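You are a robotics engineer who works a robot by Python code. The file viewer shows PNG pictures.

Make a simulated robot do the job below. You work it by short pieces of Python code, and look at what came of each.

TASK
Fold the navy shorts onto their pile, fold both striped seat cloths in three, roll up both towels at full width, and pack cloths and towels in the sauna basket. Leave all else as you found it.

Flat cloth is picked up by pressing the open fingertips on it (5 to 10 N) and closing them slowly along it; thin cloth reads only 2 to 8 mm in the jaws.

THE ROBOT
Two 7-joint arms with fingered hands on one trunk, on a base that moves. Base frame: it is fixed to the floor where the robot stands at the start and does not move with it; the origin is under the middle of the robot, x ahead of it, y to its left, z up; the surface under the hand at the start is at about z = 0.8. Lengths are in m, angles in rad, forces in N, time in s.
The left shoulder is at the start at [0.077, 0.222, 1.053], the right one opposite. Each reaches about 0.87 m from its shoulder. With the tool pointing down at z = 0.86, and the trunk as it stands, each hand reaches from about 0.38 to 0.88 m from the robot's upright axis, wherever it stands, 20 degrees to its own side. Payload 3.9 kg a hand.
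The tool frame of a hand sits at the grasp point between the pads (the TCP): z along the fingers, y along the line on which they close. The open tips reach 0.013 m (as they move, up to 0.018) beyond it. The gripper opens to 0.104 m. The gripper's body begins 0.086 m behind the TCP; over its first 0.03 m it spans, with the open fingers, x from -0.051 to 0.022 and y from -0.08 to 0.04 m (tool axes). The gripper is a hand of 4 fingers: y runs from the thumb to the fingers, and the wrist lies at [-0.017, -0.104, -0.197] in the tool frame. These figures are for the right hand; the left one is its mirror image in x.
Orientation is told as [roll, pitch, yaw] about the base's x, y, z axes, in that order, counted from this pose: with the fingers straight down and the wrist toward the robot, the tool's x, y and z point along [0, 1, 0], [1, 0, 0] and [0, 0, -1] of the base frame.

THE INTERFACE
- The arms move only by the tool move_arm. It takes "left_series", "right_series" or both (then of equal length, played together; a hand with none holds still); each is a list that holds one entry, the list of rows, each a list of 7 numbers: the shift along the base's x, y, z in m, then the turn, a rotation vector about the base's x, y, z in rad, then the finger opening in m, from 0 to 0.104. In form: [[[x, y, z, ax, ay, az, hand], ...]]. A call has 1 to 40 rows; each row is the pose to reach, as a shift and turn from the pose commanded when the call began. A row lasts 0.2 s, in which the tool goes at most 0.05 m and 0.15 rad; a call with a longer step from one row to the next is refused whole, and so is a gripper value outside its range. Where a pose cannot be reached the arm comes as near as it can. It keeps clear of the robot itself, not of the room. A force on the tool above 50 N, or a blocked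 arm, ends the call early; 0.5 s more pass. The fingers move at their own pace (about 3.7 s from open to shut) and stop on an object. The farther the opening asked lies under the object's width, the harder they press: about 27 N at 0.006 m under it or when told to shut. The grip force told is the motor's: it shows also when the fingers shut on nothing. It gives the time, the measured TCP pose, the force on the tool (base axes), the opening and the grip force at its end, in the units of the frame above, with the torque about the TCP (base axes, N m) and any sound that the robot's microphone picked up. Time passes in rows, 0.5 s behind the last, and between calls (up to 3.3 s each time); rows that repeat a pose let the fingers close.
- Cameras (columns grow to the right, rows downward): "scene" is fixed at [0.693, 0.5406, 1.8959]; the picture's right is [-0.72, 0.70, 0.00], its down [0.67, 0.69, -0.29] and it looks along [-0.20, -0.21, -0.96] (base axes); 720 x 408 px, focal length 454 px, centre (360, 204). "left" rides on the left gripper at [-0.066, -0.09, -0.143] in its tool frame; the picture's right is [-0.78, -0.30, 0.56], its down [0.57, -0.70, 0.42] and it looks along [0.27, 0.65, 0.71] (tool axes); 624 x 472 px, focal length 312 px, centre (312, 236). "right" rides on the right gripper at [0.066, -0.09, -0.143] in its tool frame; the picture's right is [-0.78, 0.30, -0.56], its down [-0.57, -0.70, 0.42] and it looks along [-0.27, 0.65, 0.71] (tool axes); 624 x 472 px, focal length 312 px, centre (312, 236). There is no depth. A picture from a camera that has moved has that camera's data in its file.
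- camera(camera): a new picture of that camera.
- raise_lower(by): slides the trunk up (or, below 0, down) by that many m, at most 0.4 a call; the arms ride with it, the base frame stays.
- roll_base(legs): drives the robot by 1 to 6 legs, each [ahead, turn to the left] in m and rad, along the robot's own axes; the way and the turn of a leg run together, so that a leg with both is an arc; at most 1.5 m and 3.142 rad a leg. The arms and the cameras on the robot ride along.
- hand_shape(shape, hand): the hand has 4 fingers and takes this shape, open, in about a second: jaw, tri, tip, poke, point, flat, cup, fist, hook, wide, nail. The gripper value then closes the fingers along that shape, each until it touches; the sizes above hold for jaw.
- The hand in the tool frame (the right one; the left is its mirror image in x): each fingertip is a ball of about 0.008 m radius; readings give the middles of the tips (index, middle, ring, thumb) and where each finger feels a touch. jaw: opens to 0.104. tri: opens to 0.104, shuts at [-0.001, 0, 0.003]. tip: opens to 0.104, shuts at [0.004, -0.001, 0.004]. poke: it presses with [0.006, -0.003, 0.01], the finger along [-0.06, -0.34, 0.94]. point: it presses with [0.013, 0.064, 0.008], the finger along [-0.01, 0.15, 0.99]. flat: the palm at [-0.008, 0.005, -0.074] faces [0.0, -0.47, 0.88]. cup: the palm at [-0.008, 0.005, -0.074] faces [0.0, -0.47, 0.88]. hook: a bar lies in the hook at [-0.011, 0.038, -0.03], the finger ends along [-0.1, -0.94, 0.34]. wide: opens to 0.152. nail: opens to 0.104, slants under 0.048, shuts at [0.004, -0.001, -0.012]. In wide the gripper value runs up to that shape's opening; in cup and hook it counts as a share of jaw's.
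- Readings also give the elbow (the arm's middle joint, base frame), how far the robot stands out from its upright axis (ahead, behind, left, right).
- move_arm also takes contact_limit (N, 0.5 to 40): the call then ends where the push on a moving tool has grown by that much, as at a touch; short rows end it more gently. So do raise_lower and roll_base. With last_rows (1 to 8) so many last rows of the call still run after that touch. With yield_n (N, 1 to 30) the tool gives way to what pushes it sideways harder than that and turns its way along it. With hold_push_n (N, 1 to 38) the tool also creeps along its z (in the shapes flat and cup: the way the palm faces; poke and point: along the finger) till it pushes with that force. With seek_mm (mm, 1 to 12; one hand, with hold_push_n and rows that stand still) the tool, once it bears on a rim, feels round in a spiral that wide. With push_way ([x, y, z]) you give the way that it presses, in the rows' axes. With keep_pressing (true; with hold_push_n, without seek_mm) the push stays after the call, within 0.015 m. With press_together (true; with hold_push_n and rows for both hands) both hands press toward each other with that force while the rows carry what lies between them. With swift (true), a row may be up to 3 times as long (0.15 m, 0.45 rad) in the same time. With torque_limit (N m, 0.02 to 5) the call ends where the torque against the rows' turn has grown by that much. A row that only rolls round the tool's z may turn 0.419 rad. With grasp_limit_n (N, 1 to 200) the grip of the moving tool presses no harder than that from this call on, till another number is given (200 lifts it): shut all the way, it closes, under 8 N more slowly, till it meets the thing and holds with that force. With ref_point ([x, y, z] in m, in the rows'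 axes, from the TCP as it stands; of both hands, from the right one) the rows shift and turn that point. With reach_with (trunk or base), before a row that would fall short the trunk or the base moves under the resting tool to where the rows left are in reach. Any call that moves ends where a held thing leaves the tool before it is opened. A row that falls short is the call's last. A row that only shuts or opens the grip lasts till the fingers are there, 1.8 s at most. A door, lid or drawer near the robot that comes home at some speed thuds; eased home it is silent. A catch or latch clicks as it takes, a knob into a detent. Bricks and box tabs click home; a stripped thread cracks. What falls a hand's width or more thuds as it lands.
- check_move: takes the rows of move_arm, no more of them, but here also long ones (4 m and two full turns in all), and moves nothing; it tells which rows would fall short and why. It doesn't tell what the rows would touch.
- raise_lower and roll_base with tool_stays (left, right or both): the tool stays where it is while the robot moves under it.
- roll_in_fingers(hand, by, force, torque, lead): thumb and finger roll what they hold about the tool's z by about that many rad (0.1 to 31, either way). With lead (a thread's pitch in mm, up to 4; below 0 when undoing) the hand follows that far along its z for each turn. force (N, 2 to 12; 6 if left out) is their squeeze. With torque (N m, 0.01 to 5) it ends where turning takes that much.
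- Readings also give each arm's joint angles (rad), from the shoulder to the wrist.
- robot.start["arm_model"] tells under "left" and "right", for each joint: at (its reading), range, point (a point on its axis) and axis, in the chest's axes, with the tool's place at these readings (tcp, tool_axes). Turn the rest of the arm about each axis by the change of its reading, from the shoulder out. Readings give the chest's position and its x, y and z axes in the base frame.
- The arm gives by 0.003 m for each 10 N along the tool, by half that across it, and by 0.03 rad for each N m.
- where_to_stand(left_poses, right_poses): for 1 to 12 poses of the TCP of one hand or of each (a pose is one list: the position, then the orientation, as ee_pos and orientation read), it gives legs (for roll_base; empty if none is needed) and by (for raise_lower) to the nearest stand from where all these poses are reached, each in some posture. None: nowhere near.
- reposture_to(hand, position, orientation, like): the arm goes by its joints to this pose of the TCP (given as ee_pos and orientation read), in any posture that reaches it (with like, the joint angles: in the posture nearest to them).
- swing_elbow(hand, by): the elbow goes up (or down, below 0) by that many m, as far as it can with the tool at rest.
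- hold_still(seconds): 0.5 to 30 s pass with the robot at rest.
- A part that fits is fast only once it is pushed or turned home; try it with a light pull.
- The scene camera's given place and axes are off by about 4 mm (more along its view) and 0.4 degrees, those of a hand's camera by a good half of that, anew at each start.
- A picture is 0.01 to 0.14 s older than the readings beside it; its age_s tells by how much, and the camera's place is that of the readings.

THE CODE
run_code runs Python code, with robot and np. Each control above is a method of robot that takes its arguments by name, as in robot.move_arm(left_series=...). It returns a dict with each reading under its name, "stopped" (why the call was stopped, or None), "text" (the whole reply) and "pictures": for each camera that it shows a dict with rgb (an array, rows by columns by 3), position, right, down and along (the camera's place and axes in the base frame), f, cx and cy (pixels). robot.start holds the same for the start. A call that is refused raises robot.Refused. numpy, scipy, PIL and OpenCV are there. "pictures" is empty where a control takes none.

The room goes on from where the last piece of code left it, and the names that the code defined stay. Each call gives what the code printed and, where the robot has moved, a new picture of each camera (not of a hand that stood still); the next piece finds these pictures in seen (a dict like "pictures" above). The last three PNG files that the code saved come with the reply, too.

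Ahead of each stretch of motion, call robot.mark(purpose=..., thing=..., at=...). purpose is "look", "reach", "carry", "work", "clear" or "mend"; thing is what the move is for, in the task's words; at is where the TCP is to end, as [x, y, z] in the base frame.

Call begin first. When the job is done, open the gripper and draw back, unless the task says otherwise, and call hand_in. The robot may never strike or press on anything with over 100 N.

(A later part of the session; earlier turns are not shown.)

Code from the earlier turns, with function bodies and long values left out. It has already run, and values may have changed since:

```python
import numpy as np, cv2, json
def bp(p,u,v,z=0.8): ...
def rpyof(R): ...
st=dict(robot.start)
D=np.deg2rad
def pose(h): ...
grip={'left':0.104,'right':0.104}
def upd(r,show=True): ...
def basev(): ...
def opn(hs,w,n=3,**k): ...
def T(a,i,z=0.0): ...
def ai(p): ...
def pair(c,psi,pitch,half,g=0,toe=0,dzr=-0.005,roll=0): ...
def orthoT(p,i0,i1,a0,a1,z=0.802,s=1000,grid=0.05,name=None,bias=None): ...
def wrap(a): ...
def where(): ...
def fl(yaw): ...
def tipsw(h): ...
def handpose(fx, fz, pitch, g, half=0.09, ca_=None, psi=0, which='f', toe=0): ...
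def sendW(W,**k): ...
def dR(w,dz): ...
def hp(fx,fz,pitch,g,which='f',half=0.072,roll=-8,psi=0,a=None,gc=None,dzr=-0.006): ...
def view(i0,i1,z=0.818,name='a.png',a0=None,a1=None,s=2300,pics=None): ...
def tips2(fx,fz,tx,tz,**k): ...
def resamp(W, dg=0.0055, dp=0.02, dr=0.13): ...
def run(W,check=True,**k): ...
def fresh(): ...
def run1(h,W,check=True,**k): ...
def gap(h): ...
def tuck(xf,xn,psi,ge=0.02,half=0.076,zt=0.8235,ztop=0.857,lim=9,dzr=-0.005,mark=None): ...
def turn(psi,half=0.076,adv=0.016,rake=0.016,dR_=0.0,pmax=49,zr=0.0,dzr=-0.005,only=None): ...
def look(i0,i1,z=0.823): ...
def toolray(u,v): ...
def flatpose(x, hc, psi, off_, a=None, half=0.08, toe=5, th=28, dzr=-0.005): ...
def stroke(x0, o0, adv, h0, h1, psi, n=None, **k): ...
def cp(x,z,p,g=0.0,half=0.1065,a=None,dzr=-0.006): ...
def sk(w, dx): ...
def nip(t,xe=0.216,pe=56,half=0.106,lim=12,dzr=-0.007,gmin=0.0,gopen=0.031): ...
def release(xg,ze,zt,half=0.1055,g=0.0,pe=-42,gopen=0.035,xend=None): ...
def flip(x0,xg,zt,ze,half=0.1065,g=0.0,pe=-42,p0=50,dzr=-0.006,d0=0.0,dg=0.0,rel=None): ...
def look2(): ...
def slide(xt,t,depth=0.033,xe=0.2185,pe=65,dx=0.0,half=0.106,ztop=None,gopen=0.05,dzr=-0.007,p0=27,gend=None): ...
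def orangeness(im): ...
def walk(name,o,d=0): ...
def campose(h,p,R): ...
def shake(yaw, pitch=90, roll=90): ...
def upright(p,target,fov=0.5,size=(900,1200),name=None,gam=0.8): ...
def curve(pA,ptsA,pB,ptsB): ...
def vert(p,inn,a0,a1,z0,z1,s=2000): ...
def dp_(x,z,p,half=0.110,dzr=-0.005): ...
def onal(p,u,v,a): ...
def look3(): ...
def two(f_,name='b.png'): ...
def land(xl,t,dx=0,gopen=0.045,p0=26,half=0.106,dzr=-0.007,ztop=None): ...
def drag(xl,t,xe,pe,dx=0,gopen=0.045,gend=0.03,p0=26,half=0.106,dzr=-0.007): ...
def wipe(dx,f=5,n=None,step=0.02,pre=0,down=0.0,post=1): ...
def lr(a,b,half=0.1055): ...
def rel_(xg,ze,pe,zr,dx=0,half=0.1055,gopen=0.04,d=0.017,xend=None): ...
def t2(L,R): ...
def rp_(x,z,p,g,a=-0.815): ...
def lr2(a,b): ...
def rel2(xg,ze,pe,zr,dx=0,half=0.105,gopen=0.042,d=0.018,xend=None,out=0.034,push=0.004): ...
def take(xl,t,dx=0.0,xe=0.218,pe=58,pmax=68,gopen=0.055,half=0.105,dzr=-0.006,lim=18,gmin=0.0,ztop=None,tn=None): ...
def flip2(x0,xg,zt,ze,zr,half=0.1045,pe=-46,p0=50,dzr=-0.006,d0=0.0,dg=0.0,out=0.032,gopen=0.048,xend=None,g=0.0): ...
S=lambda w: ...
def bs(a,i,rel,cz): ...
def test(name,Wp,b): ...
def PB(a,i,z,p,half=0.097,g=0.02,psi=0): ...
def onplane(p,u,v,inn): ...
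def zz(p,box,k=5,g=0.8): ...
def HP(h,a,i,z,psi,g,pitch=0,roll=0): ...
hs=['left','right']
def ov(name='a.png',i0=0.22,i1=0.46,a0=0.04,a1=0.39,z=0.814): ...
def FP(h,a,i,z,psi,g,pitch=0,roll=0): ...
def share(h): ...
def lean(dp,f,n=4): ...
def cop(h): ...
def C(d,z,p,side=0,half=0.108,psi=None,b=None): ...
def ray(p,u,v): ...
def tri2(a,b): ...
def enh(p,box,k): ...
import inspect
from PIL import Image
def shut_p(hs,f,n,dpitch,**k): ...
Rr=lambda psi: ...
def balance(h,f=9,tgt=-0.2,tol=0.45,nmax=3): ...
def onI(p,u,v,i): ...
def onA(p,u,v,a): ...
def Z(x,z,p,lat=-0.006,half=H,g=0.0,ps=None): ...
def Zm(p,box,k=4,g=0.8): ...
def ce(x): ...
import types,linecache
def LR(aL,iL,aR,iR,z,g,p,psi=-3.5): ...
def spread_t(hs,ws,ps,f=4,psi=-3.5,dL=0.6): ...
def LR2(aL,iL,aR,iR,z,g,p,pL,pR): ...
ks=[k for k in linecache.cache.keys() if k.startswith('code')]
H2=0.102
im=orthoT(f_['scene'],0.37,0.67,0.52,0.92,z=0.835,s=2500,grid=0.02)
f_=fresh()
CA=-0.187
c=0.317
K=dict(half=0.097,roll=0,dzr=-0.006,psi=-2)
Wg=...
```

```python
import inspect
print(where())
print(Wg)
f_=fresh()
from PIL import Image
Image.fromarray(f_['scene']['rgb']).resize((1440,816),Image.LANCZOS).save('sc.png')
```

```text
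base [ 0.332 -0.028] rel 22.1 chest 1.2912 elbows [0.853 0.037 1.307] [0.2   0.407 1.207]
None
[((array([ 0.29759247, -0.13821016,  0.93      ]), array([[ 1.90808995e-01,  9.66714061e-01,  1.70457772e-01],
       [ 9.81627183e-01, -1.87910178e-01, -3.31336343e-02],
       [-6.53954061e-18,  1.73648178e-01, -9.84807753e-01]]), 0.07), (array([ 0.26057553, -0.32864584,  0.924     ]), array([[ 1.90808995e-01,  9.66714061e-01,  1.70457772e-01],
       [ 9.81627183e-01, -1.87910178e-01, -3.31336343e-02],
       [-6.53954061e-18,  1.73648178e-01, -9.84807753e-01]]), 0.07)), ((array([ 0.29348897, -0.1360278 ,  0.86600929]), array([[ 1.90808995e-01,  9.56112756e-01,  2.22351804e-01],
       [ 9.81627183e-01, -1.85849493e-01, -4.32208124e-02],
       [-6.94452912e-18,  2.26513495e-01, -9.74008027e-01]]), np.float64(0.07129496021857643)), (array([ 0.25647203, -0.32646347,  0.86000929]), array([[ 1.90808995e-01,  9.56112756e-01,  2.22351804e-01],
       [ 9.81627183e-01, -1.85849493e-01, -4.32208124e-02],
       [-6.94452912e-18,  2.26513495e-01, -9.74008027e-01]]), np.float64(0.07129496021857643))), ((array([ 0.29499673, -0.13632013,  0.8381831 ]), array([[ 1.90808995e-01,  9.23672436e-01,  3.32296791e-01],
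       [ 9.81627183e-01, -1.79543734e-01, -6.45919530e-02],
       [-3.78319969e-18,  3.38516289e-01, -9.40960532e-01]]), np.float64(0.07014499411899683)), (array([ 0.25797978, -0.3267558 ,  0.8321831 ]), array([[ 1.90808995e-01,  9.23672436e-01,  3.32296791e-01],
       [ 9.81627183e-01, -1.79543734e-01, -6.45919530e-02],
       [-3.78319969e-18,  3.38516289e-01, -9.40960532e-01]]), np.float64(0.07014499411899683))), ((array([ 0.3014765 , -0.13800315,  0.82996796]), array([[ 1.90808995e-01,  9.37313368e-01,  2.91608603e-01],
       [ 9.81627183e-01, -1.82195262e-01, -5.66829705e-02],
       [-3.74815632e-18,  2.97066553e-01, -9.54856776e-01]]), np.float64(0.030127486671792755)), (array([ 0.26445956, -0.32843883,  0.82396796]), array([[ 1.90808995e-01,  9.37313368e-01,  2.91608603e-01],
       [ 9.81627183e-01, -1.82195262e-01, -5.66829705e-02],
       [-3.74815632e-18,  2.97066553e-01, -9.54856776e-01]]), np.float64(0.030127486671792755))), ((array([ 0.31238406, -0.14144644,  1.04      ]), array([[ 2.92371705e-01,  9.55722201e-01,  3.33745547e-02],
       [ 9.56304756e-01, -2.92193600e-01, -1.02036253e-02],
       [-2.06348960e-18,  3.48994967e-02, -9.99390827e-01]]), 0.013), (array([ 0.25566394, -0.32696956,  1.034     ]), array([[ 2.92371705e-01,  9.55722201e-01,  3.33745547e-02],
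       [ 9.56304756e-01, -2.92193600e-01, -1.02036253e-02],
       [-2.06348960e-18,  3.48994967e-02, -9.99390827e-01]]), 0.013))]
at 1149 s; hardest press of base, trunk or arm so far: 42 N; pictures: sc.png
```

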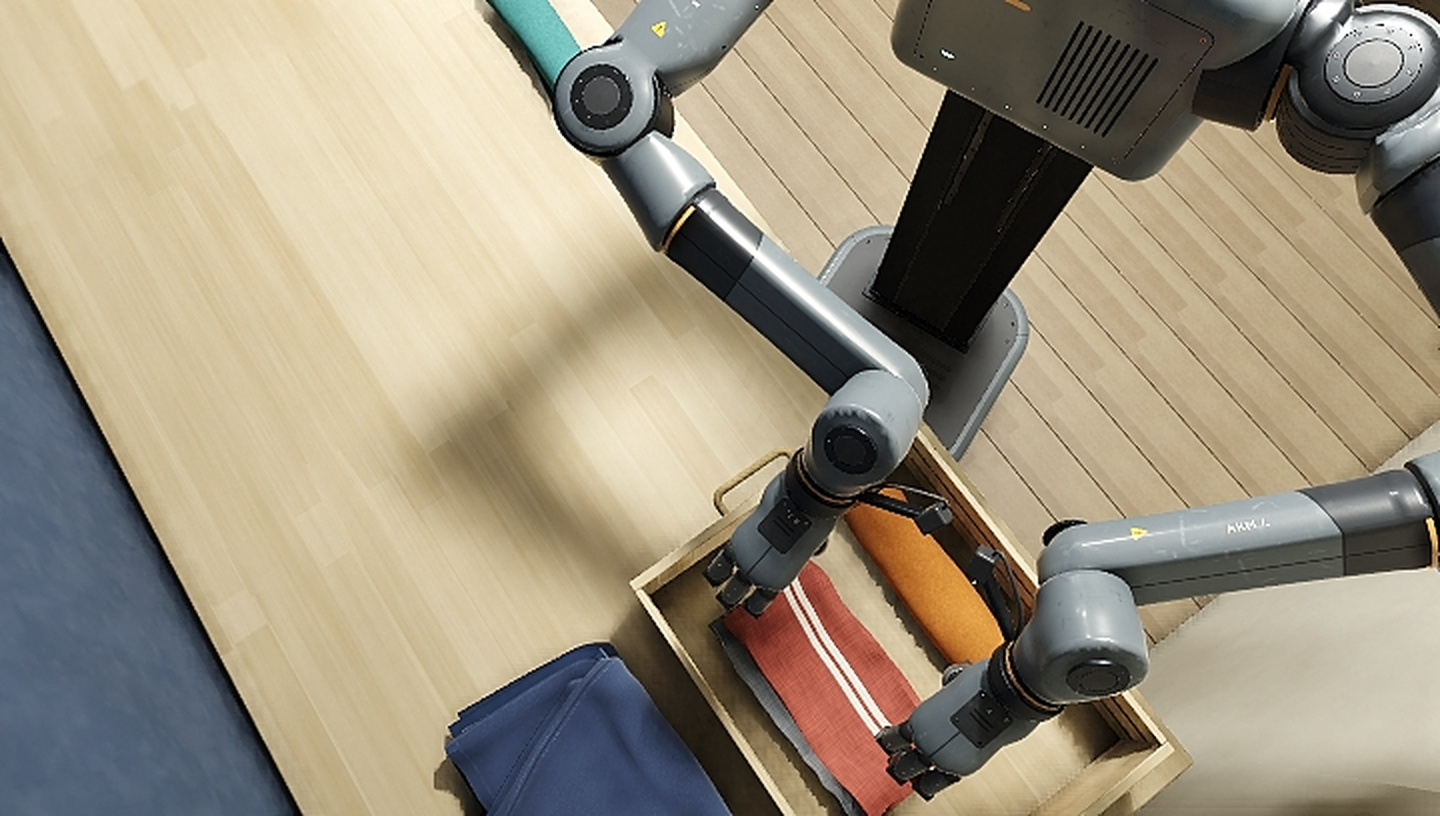

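```python
for k,v in st.items():
    if k not in('text','pictures'): print(k,v)
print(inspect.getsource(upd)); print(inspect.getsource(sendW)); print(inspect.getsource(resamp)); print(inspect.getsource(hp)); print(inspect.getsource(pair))
p=f_['scene']
for uv in [(575,320),(720,215),(660,258)]:
    for z in (0,0.4):
        print(uv,z,ai(bp(p,uv,z)) if False else '')
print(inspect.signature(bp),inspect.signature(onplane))
```

```text
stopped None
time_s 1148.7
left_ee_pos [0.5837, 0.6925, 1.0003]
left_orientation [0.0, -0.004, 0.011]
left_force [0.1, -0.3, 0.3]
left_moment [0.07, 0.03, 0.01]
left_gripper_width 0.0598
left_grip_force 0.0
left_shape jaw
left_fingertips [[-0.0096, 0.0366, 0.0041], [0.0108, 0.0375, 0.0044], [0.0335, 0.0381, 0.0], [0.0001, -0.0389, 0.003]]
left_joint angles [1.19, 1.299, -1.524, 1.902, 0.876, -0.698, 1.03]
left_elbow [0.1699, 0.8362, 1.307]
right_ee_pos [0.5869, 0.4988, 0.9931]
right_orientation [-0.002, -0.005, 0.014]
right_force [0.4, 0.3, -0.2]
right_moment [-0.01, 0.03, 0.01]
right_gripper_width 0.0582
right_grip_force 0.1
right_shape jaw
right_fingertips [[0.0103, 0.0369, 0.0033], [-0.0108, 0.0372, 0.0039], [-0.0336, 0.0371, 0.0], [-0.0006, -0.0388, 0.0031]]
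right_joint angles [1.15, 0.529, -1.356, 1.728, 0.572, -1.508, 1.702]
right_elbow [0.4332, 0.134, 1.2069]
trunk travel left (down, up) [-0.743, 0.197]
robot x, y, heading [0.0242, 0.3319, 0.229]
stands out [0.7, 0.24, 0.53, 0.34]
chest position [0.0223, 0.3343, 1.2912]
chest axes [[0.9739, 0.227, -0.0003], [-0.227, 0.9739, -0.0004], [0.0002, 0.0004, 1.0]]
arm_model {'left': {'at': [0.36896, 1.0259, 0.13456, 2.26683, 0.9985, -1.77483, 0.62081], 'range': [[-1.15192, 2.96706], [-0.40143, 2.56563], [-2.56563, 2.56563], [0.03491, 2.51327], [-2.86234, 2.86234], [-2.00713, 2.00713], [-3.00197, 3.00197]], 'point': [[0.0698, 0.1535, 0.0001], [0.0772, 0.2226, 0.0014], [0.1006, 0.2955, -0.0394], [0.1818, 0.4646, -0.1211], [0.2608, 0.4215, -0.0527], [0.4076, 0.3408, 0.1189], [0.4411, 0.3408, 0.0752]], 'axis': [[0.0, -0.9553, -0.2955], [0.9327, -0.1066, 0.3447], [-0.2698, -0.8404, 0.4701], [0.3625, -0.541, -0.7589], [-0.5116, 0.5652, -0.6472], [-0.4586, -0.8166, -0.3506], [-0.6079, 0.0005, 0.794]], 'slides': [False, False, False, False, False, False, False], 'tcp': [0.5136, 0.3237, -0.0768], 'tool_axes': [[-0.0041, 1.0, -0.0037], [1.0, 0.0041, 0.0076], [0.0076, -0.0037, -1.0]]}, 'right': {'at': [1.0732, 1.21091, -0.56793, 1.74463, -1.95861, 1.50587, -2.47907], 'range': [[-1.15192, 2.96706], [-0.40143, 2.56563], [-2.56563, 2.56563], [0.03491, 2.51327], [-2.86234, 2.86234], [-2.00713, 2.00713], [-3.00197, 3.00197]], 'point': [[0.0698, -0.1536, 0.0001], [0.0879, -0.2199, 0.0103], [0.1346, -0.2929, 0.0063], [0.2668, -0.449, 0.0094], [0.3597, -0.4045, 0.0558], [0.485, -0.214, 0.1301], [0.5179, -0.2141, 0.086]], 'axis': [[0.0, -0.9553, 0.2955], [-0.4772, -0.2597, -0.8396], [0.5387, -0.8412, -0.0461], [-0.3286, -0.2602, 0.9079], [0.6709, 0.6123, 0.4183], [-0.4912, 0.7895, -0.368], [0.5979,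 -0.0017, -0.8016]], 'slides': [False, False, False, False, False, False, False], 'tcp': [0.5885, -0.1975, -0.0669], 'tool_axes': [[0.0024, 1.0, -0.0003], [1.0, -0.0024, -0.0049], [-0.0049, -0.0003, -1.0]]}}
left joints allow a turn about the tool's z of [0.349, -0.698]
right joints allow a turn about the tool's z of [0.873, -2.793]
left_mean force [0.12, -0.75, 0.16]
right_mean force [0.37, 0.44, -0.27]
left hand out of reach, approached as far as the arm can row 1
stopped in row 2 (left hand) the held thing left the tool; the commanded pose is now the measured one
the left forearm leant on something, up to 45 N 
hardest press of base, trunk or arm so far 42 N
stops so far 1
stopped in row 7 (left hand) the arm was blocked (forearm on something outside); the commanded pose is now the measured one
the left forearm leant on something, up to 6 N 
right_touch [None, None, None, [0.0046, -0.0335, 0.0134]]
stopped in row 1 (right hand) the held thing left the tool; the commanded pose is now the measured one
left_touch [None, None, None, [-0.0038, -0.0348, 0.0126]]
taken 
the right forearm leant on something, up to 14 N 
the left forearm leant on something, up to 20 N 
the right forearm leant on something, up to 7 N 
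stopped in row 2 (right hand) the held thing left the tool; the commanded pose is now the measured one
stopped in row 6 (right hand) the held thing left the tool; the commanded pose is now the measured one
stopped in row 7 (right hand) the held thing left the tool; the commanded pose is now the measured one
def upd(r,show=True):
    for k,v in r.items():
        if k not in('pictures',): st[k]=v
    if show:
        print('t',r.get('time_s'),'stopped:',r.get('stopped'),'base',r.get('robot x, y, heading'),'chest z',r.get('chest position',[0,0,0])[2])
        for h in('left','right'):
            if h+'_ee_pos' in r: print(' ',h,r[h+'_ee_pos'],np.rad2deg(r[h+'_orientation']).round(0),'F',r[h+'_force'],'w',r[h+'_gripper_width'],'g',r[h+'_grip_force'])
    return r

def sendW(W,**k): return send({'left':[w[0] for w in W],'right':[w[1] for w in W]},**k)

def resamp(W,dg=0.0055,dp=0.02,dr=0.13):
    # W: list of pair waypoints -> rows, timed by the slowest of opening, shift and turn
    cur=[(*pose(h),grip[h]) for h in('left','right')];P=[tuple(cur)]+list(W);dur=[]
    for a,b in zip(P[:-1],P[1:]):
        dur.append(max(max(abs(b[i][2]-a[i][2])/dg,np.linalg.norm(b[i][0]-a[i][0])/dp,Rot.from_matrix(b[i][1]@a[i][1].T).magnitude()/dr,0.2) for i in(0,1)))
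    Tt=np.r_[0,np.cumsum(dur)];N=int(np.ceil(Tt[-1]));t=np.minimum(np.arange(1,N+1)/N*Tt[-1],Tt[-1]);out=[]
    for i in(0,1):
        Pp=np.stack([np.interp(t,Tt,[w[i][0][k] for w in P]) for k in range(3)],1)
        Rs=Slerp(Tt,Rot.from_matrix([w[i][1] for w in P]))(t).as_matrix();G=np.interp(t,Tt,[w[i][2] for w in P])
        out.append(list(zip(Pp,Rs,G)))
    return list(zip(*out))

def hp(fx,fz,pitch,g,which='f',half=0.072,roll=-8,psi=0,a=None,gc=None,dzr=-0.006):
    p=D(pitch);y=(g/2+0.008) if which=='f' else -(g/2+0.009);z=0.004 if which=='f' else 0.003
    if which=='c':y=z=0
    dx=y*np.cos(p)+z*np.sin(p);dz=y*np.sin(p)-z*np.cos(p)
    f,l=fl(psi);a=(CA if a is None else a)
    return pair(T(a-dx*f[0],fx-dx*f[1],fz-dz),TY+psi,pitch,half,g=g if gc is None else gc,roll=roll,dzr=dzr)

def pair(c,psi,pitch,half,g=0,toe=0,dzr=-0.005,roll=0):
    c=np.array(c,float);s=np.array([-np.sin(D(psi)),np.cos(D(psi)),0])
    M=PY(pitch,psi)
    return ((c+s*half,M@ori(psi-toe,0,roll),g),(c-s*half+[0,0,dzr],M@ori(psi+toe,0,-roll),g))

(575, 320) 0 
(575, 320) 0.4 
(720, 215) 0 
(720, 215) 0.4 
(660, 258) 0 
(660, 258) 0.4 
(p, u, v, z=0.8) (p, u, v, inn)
at 1149 s; hardest press of base, trunk or arm so far: 42 N; pictures: none, as the robot has not moved
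```

```python
robot.mark(purpose='reach',thing='teal towel roll',at=[float(x) for x in Wg[0][0][0]])
r=upd(robot.roll_base(legs=[[0,float(D(-62))]]))
where()
for h in('left','right'): print(h,ai(pose(h)[0]))
print(r['text'][-600:])
Wh=[PB(CA+0.06,c+0.06,0.99,6,0.097,0.066,-18),Wg[0]]
test('hover',Wh+Wg[1:],basev())
run(Wh,check='only',dp=0.03)
```

```text
t 1151.6 stopped: None base [0.0256, 0.3318, -0.836] chest z 1.2913
  left [0.607, 0.0159, 1.0003] [  0.  -0. -60.] F [-0.3, -0.5, 0.5] w 0.0598 g 0.1
  right [0.4399, -0.0815, 0.9937] [  0.   0. -60.] F [0.7, -0.3, -0.4] w 0.0582 g 0.1
base [ 0.332 -0.026] rel -38.9 chest 1.2913 elbows [0.526 0.457 1.307] [-0.115  0.063  1.207]
left [0.11  0.597 1.   ]
right [-0.012  0.447  0.994]
2
right_grip_force: 0.1
right_shape: jaw
right_fingertips: [[0.0103, 0.0369, 0.0033], [-0.0108, 0.0372, 0.0039], [-0.0336, 0.0371, 0.0], [-0.0006, -0.0388, 0.0031]]
right_joint angles: [1.148, 0.531, -1.349, 1.728, 0.579, -1.504, 1.698]
right_elbow: [0.0448, -0.123, 1.2069]
trunk travel left (down, up): [-0.744, 0.196]
robot x, y, heading: [0.0256, 0.3318, -0.836]
stands out: [0.7, 0.24, 0.53, 0.35]
chest position: [0.0219, 0.3329, 1.2913]
chest axes: [[0.6712, -0.7413, -0.0003], [0.7413, 0.6712, 0.0006], [-0.0002, -0.0007, 1.0]]
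hardest press of base, trunk or arm so far: 42 N
stops so far: 1
hover
   l e0.000 m0.39 rim0.35 elb[0.34, 0.44, 1.22] d0.46 | e0.000 m0.19 rim0.37 elb[0.24, 0.34, 1.18] d0.55 | e0.000 m0.29 rim0.36 elb[0.23, 0.3, 1.15] d0.58 | e0.000 m0.22 rim0.36 elb[0.22, 0.27, 1.14] d0.60 | e0.000 m0.24 rim0.35 elb[0.23, 0.28, 1.14] d0.60 | e0.000 m0.13 rim0.40 elb[0.25, 0.38, 1.22] d0.51
   r e0.000 m0.65 rim0.75 elb[-0.18, -0.11, 1.27] d0.46 | e0.000 m0.37 rim0.82 elb[-0.18, -0.06, 1.34] d0.52 | e0.000 m0.56 rim0.81 elb[-0.18, -0.06, 1.28] d0.55 | e0.000 m0.62 rim0.80 elb[-0.18, -0.06, 1.24] d0.56 | e0.000 m0.60 rim0.79 elb[-0.18, -0.05, 1.24] d0.57 | e0.000 m0.71 rim0.85 elb[-0.18, -0.11, 1.37] d0.49
CHECK 13 every row is in reach
at 1152 s; hardest press of base, trunk or arm so far: 42 N; pictures: scene, right, left
```

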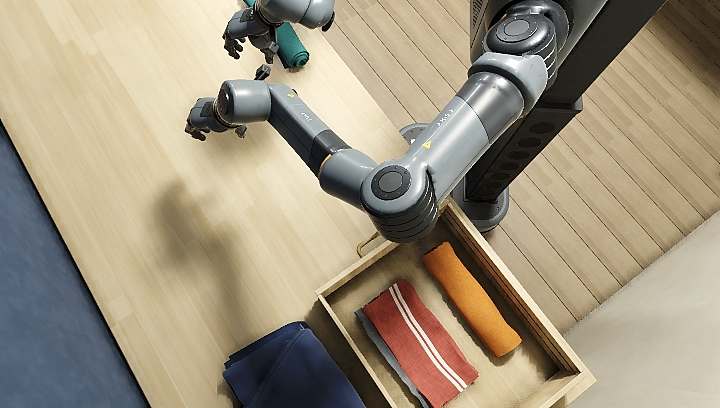

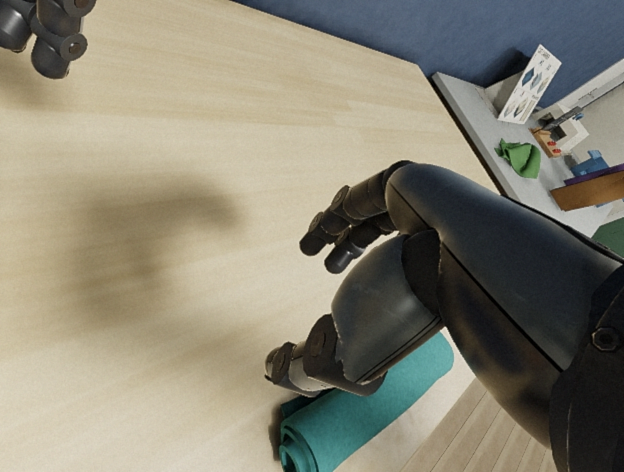

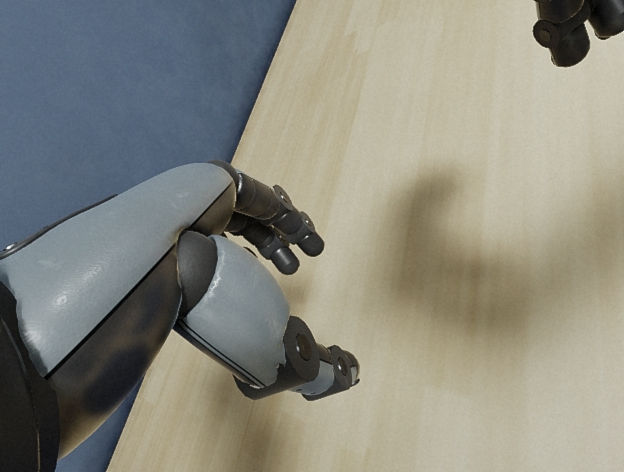

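```python
basket_pic=seen['scene']
Image.fromarray(orthoT(basket_pic,0.24,0.66,0.48,1.0,z=0.825,s=1800,grid=0.05)).save('bk.png')
robot.mark(purpose='reach',thing='teal towel roll',at=[float(x) for x in Wg[0][0][0]])
r=run(Wh,dp=0.03)
where()
f_=fresh()
two(f_,'b.png')
ov('a.png',0.24,0.42,-0.38,0.0,z=0.828)
```

```text
t 1155.6 stopped: None base [0.0256, 0.3318, -0.836] chest z 1.2923
  left [0.2985, -0.1373, 0.9297] [ -0. -10. -11.] F [-0.2, -0.5, 0.2] w 0.0708 g 0.1
  right [0.2614, -0.328, 0.9242] [  0. -10. -11.] F [0.4, -0.2, -0.6] w 0.0714 g 0.0
base [ 0.332 -0.026] rel -38.9 chest 1.2923 elbows [0.238 0.335 1.18 ] [-0.184 -0.1    1.296]
at 1156 s; hardest press of base, trunk or arm so far: 42 N; pictures: scene, right, left, bk.png, b.png, a.png
```

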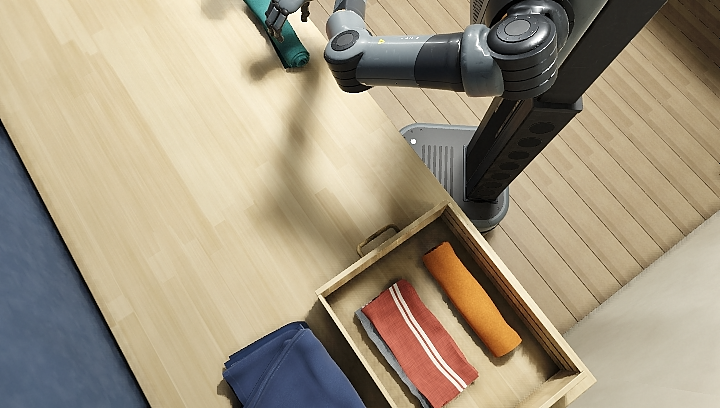

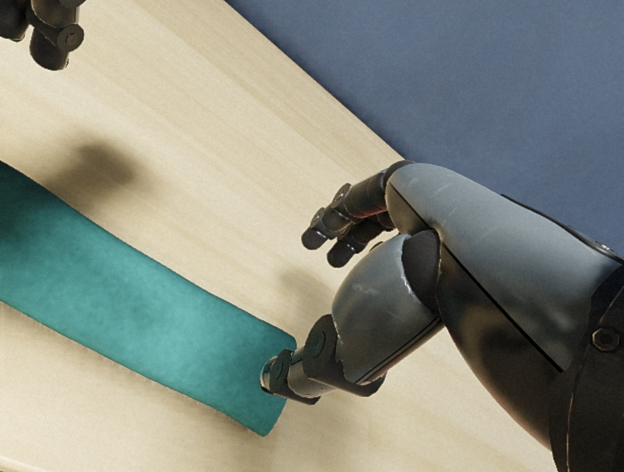

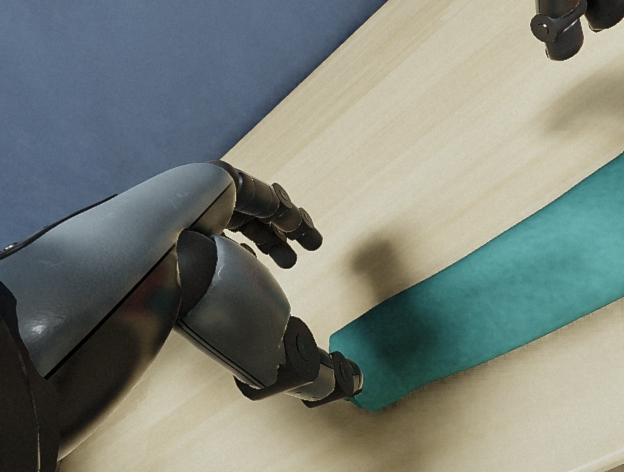

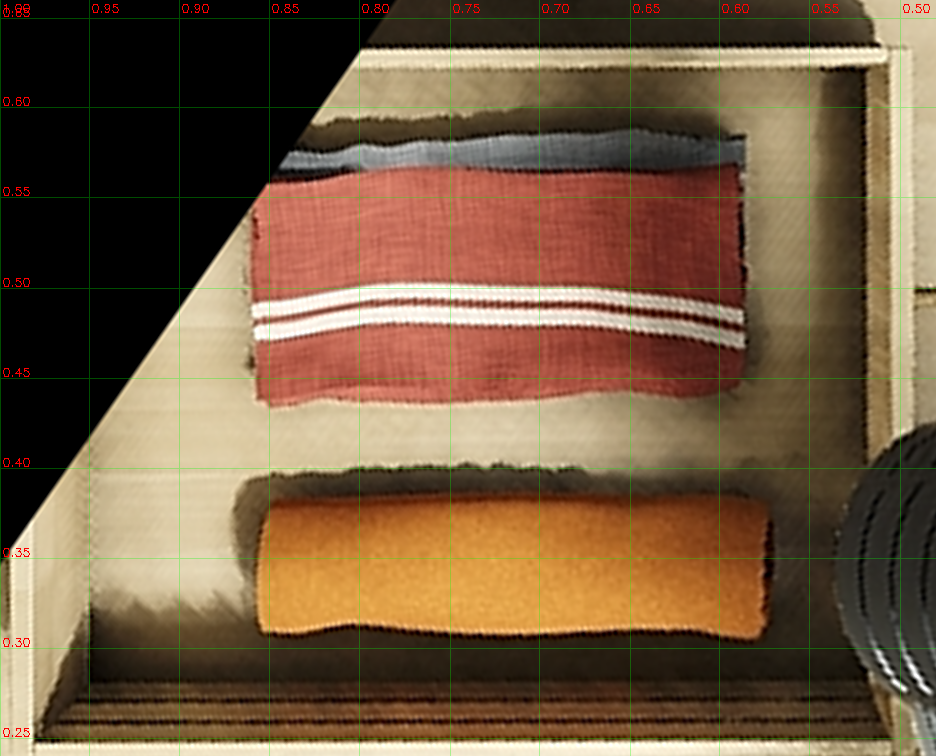

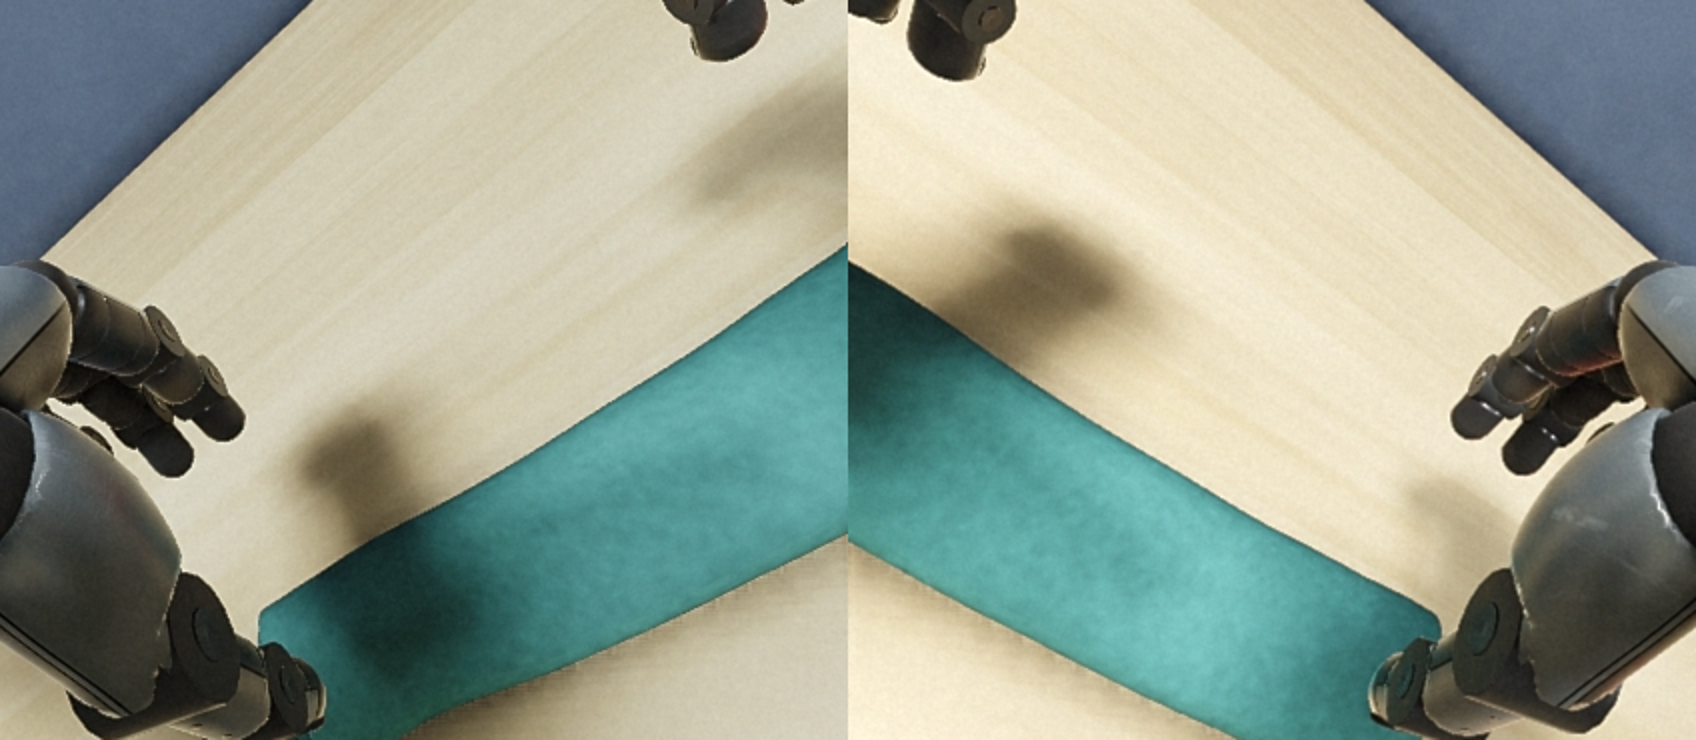

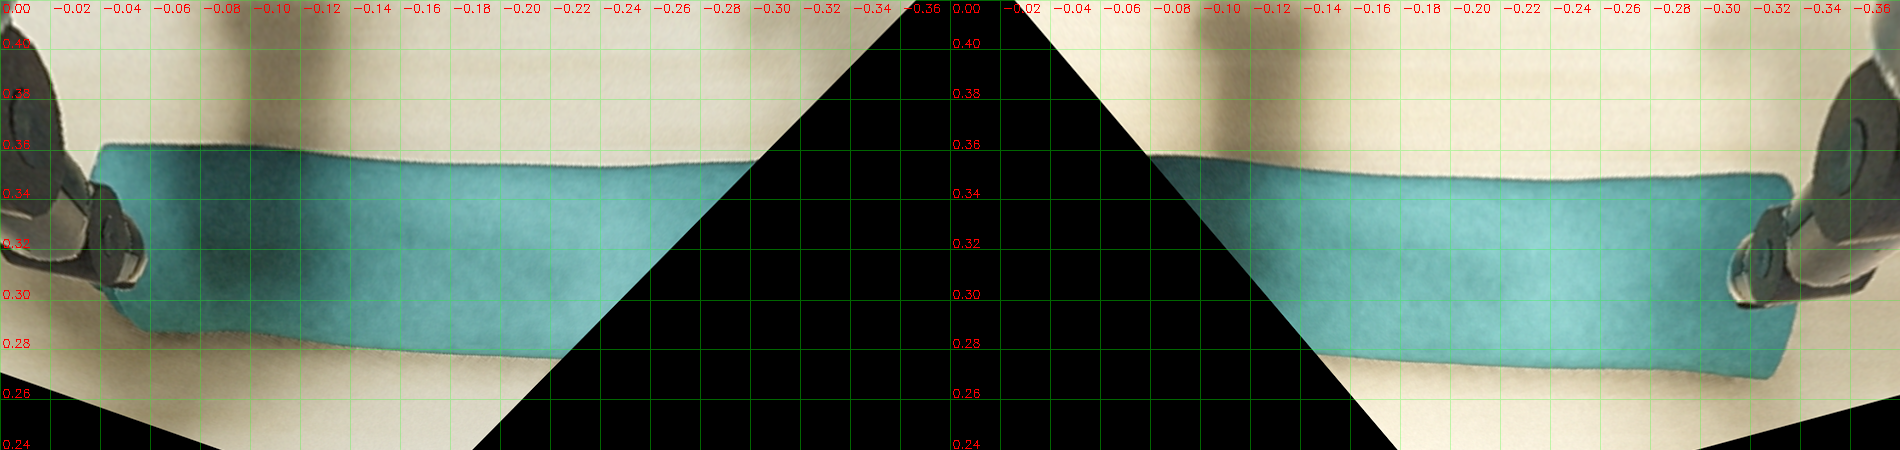

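```python
CA=-0.187;c=0.317;K=dict(half=0.097,roll=0,dzr=-0.006,psi=-3.5)
Wgr=[tips2(c+0.034,0.872,c-0.052,0.852,**K),tips2(c+0.034,0.849,c-0.048,0.8195,**K),tips2(c+0.022,0.833,c-0.023,0.819,**K)]
robot.mark(purpose='reach',thing='teal towel roll',at=[float(x) for x in Wgr[-1][0][0]])
r=run(Wgr,grasp_limit_n=8,dp=0.015)
for h in('left','right'):
    print(h,[ai(t).round(3).tolist() for t in tipsw(h)], r.get(h+'_touch'))
f_=fresh();two(f_,'b.png')
```

```text
t 1158.9 stopped: None base [0.0256, 0.3318, -0.836] chest z 1.2913
  left [0.3031, -0.137, 0.8309] [  0. -17. -12.] F [-0.6, -1.3, 2.6] w 0.0328 g 7.6
  right [0.2614, -0.3265, 0.8262] [  0. -17. -13.] F [-0.1, 1.3, 4.0] w 0.0319 g 7.9
left [[-0.098, 0.345, 0.834], [-0.079, 0.346, 0.834], [-0.058, 0.345, 0.837], [-0.087, 0.294, 0.819]] None
right [[-0.274, 0.334, 0.83], [-0.294, 0.331, 0.83], [-0.314, 0.326, 0.832], [-0.28, 0.291, 0.819]] None
at 1159 s; hardest press of base, trunk or arm so far: 42 N; pictures: scene, right, left, b.png
```

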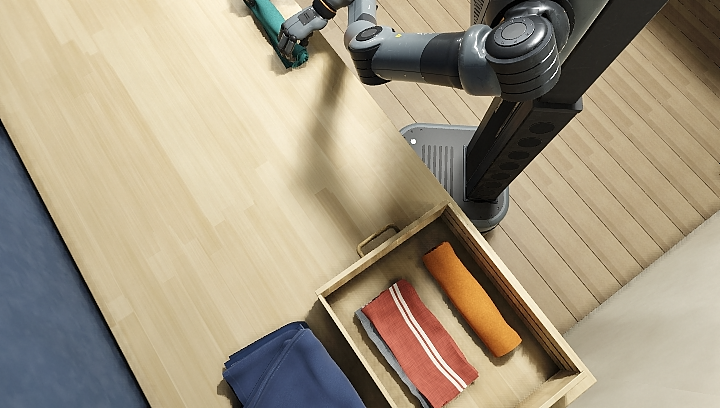

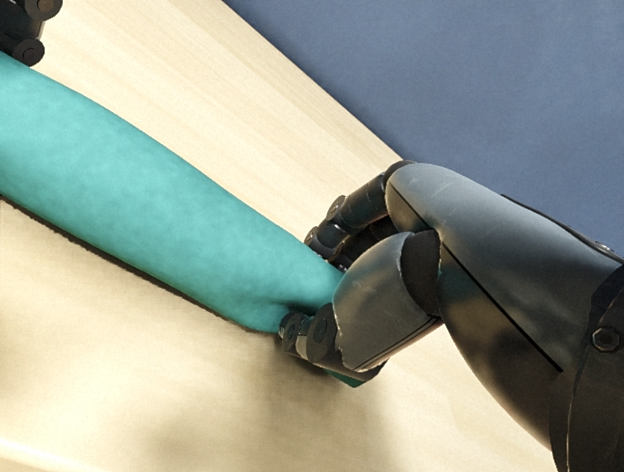

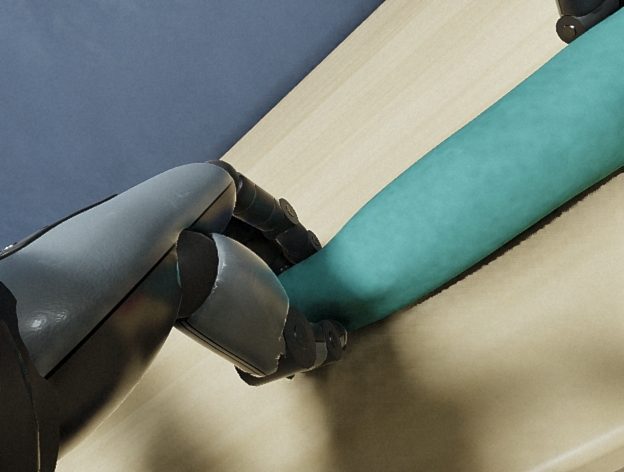

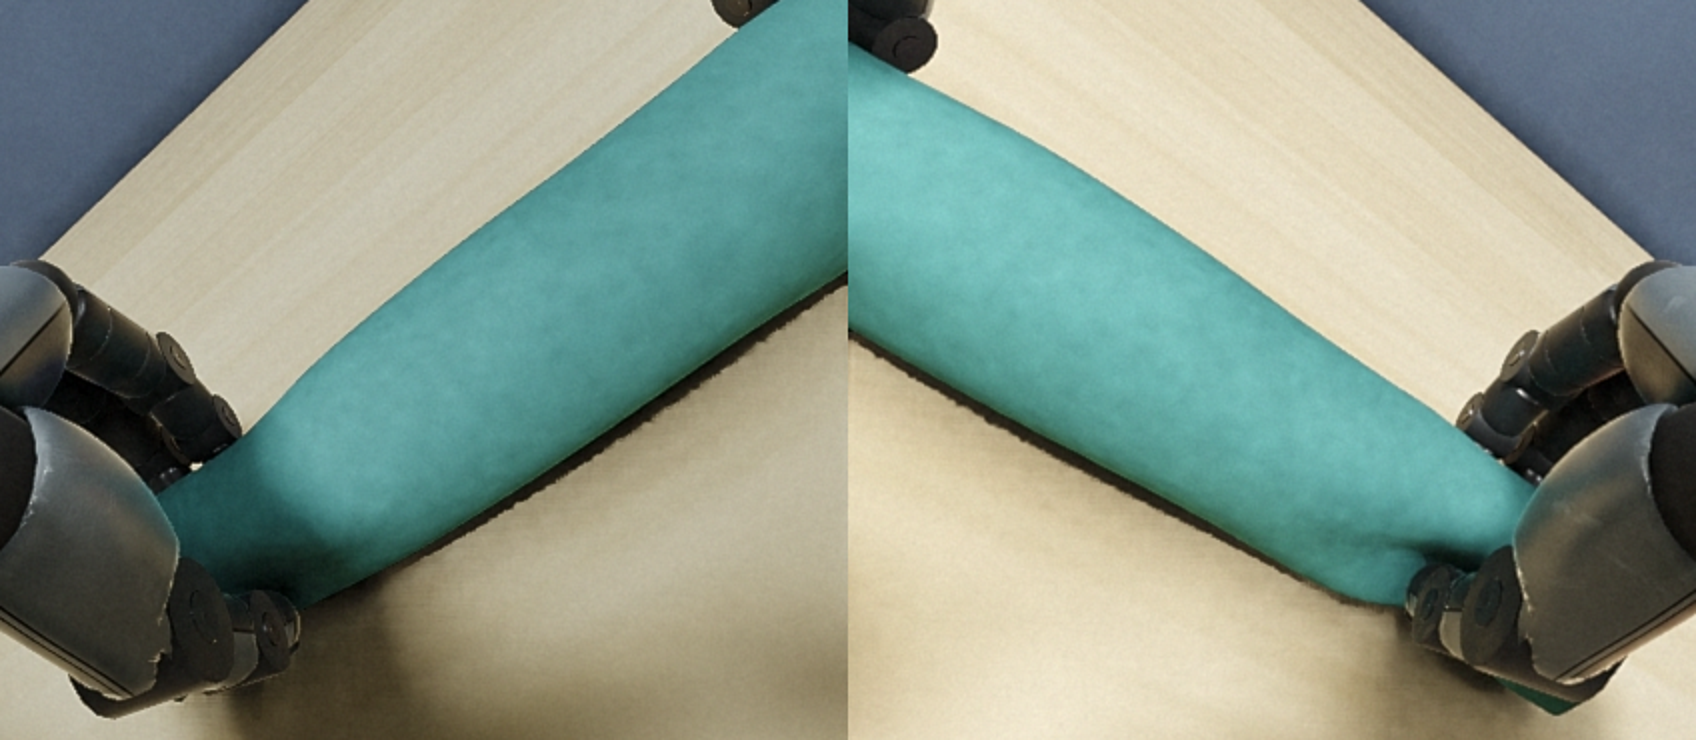

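```python
rows=[[0,0,0,0,0,0,g] for g in(0.02,0.013,0.013)]
r=upd(robot.move_arm(left_series=[rows],right_series=[rows],grasp_limit_n=8))
for h in('left','right'):
    grip[h]=0.013
    print(h,[ai(t).round(3).tolist() for t in tipsw(h)], r.get(h+'_touch'))
f_=fresh();two(f_,'b.png')
Image.fromarray(f_['scene']['rgb'][0:110,230:360]).resize((1040,880),Image.BICUBIC).save('a.png')
```

```text
t 1160.4 stopped: None base [0.0256, 0.3318, -0.836] chest z 1.2912
  left [0.3036, -0.137, 0.8308] [  0. -17. -12.] F [-0.3, -2.6, 2.5] w 0.0265 g 8.4
  right [0.2625, -0.3265, 0.8271] [  0. -17. -13.] F [1.2, 2.1, 5.4] w 0.0237 g 7.5
left [[-0.097, 0.34, 0.834], [-0.078, 0.341, 0.834], [-0.058, 0.338, 0.835], [-0.089, 0.302, 0.822]] None
right [[-0.274, 0.332, 0.83], [-0.294, 0.329, 0.829], [-0.314, 0.324, 0.831], [-0.28, 0.294, 0.82]] None
at 1160 s; hardest press of base, trunk or arm so far: 42 N; pictures: scene, right, b.png, a.png
```

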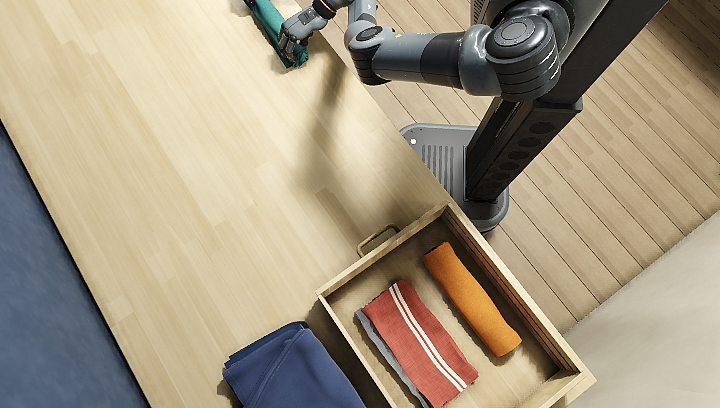

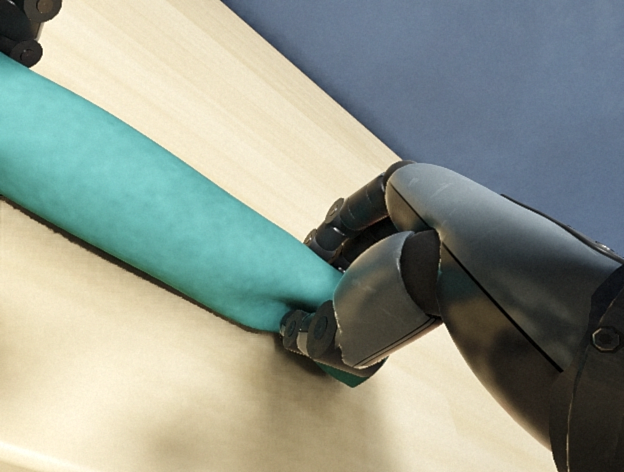

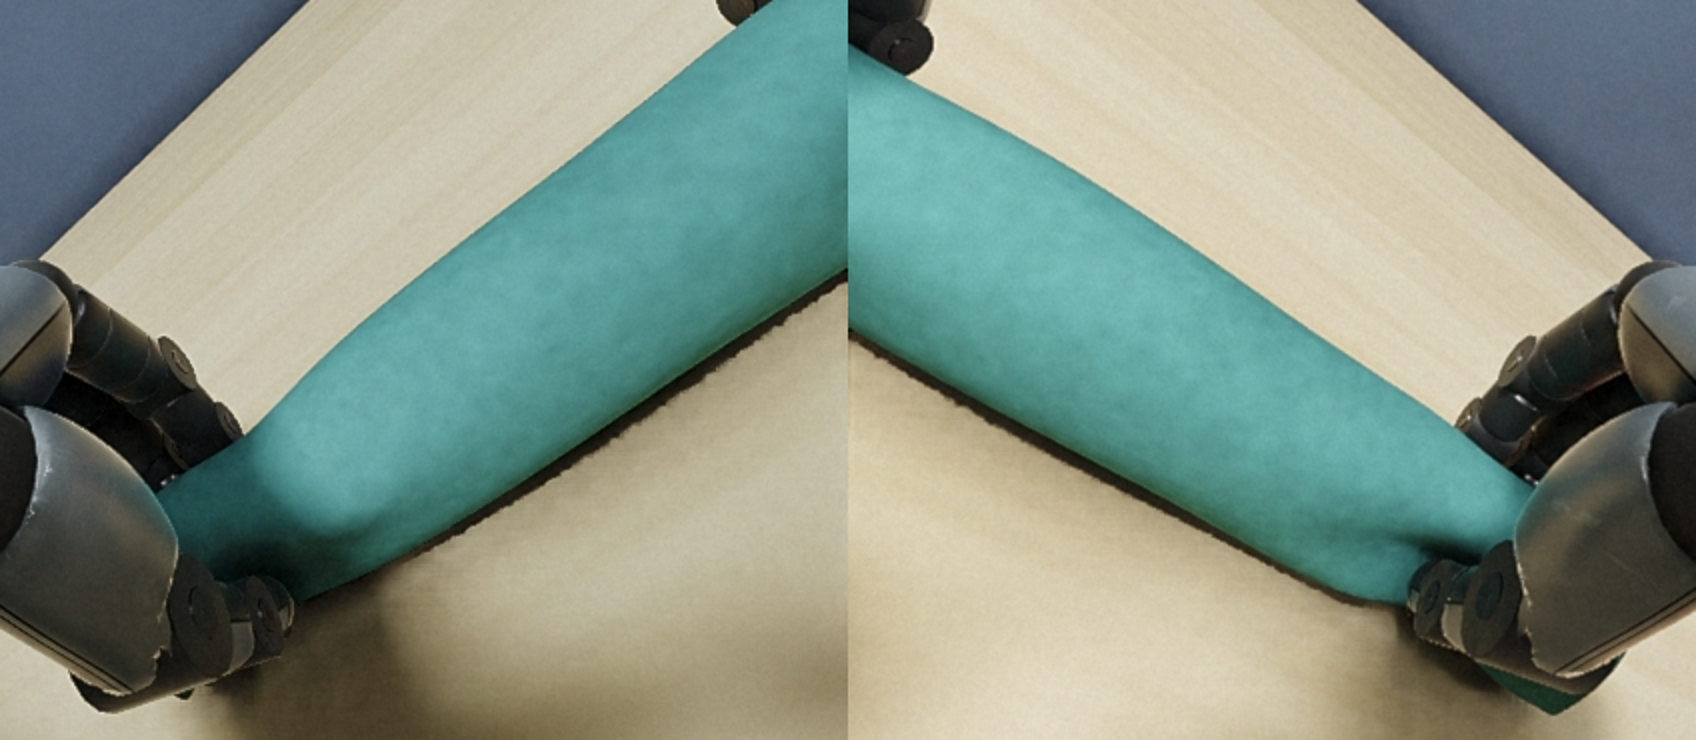

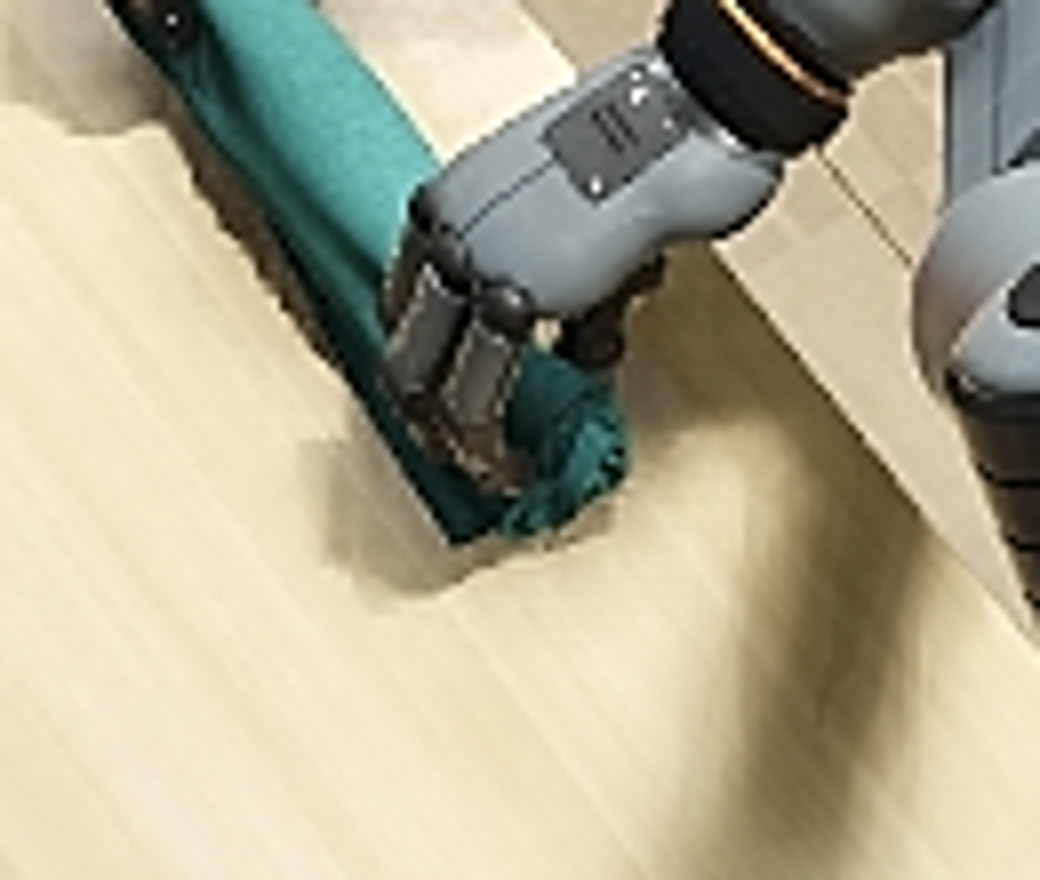

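```python
ctr=ai((pose('left')[0]+pose('right')[0])/2);print(ctr)
a0,i0=ctr[0],ctr[1]
Wl=[PB(a0,i0,0.85,16,0.097,0.013,-3.5),PB(a0,i0+0.002,0.89,9,0.097,0.013,-3.5),PB(a0+0.003,i0+0.008,0.94,3,0.097,0.013,-5)]
robot.mark(purpose='carry',thing='teal towel roll',at=[float(x) for x in Wl[-1][0][0]])
r=run(Wl,dp=0.012,grasp_limit_n=8)
f_=fresh();two(f_,'b.png')
Image.fromarray(f_['scene']['rgb'][0:110,200:360]).resize((1280,880),Image.BICUBIC).save('a.png')
```

```text
[-0.185  0.316  0.829]
t 1162.8 stopped: None base [0.0256, 0.3318, -0.836] chest z 1.2916
  left [0.3153, -0.1364, 0.9394] [  0.  -3. -14.] F [-0.6, -0.9, 0.0] w 0.0241 g 7.4
  right [0.2674, -0.3249, 0.9313] [ -0.  -3. -14.] F [0.6, 0.3, -0.7] w 0.0227 g 8.2
at 1164 s; hardest press of base, trunk or arm so far: 42 N; pictures: scene, right, left, b.png, a.png
```

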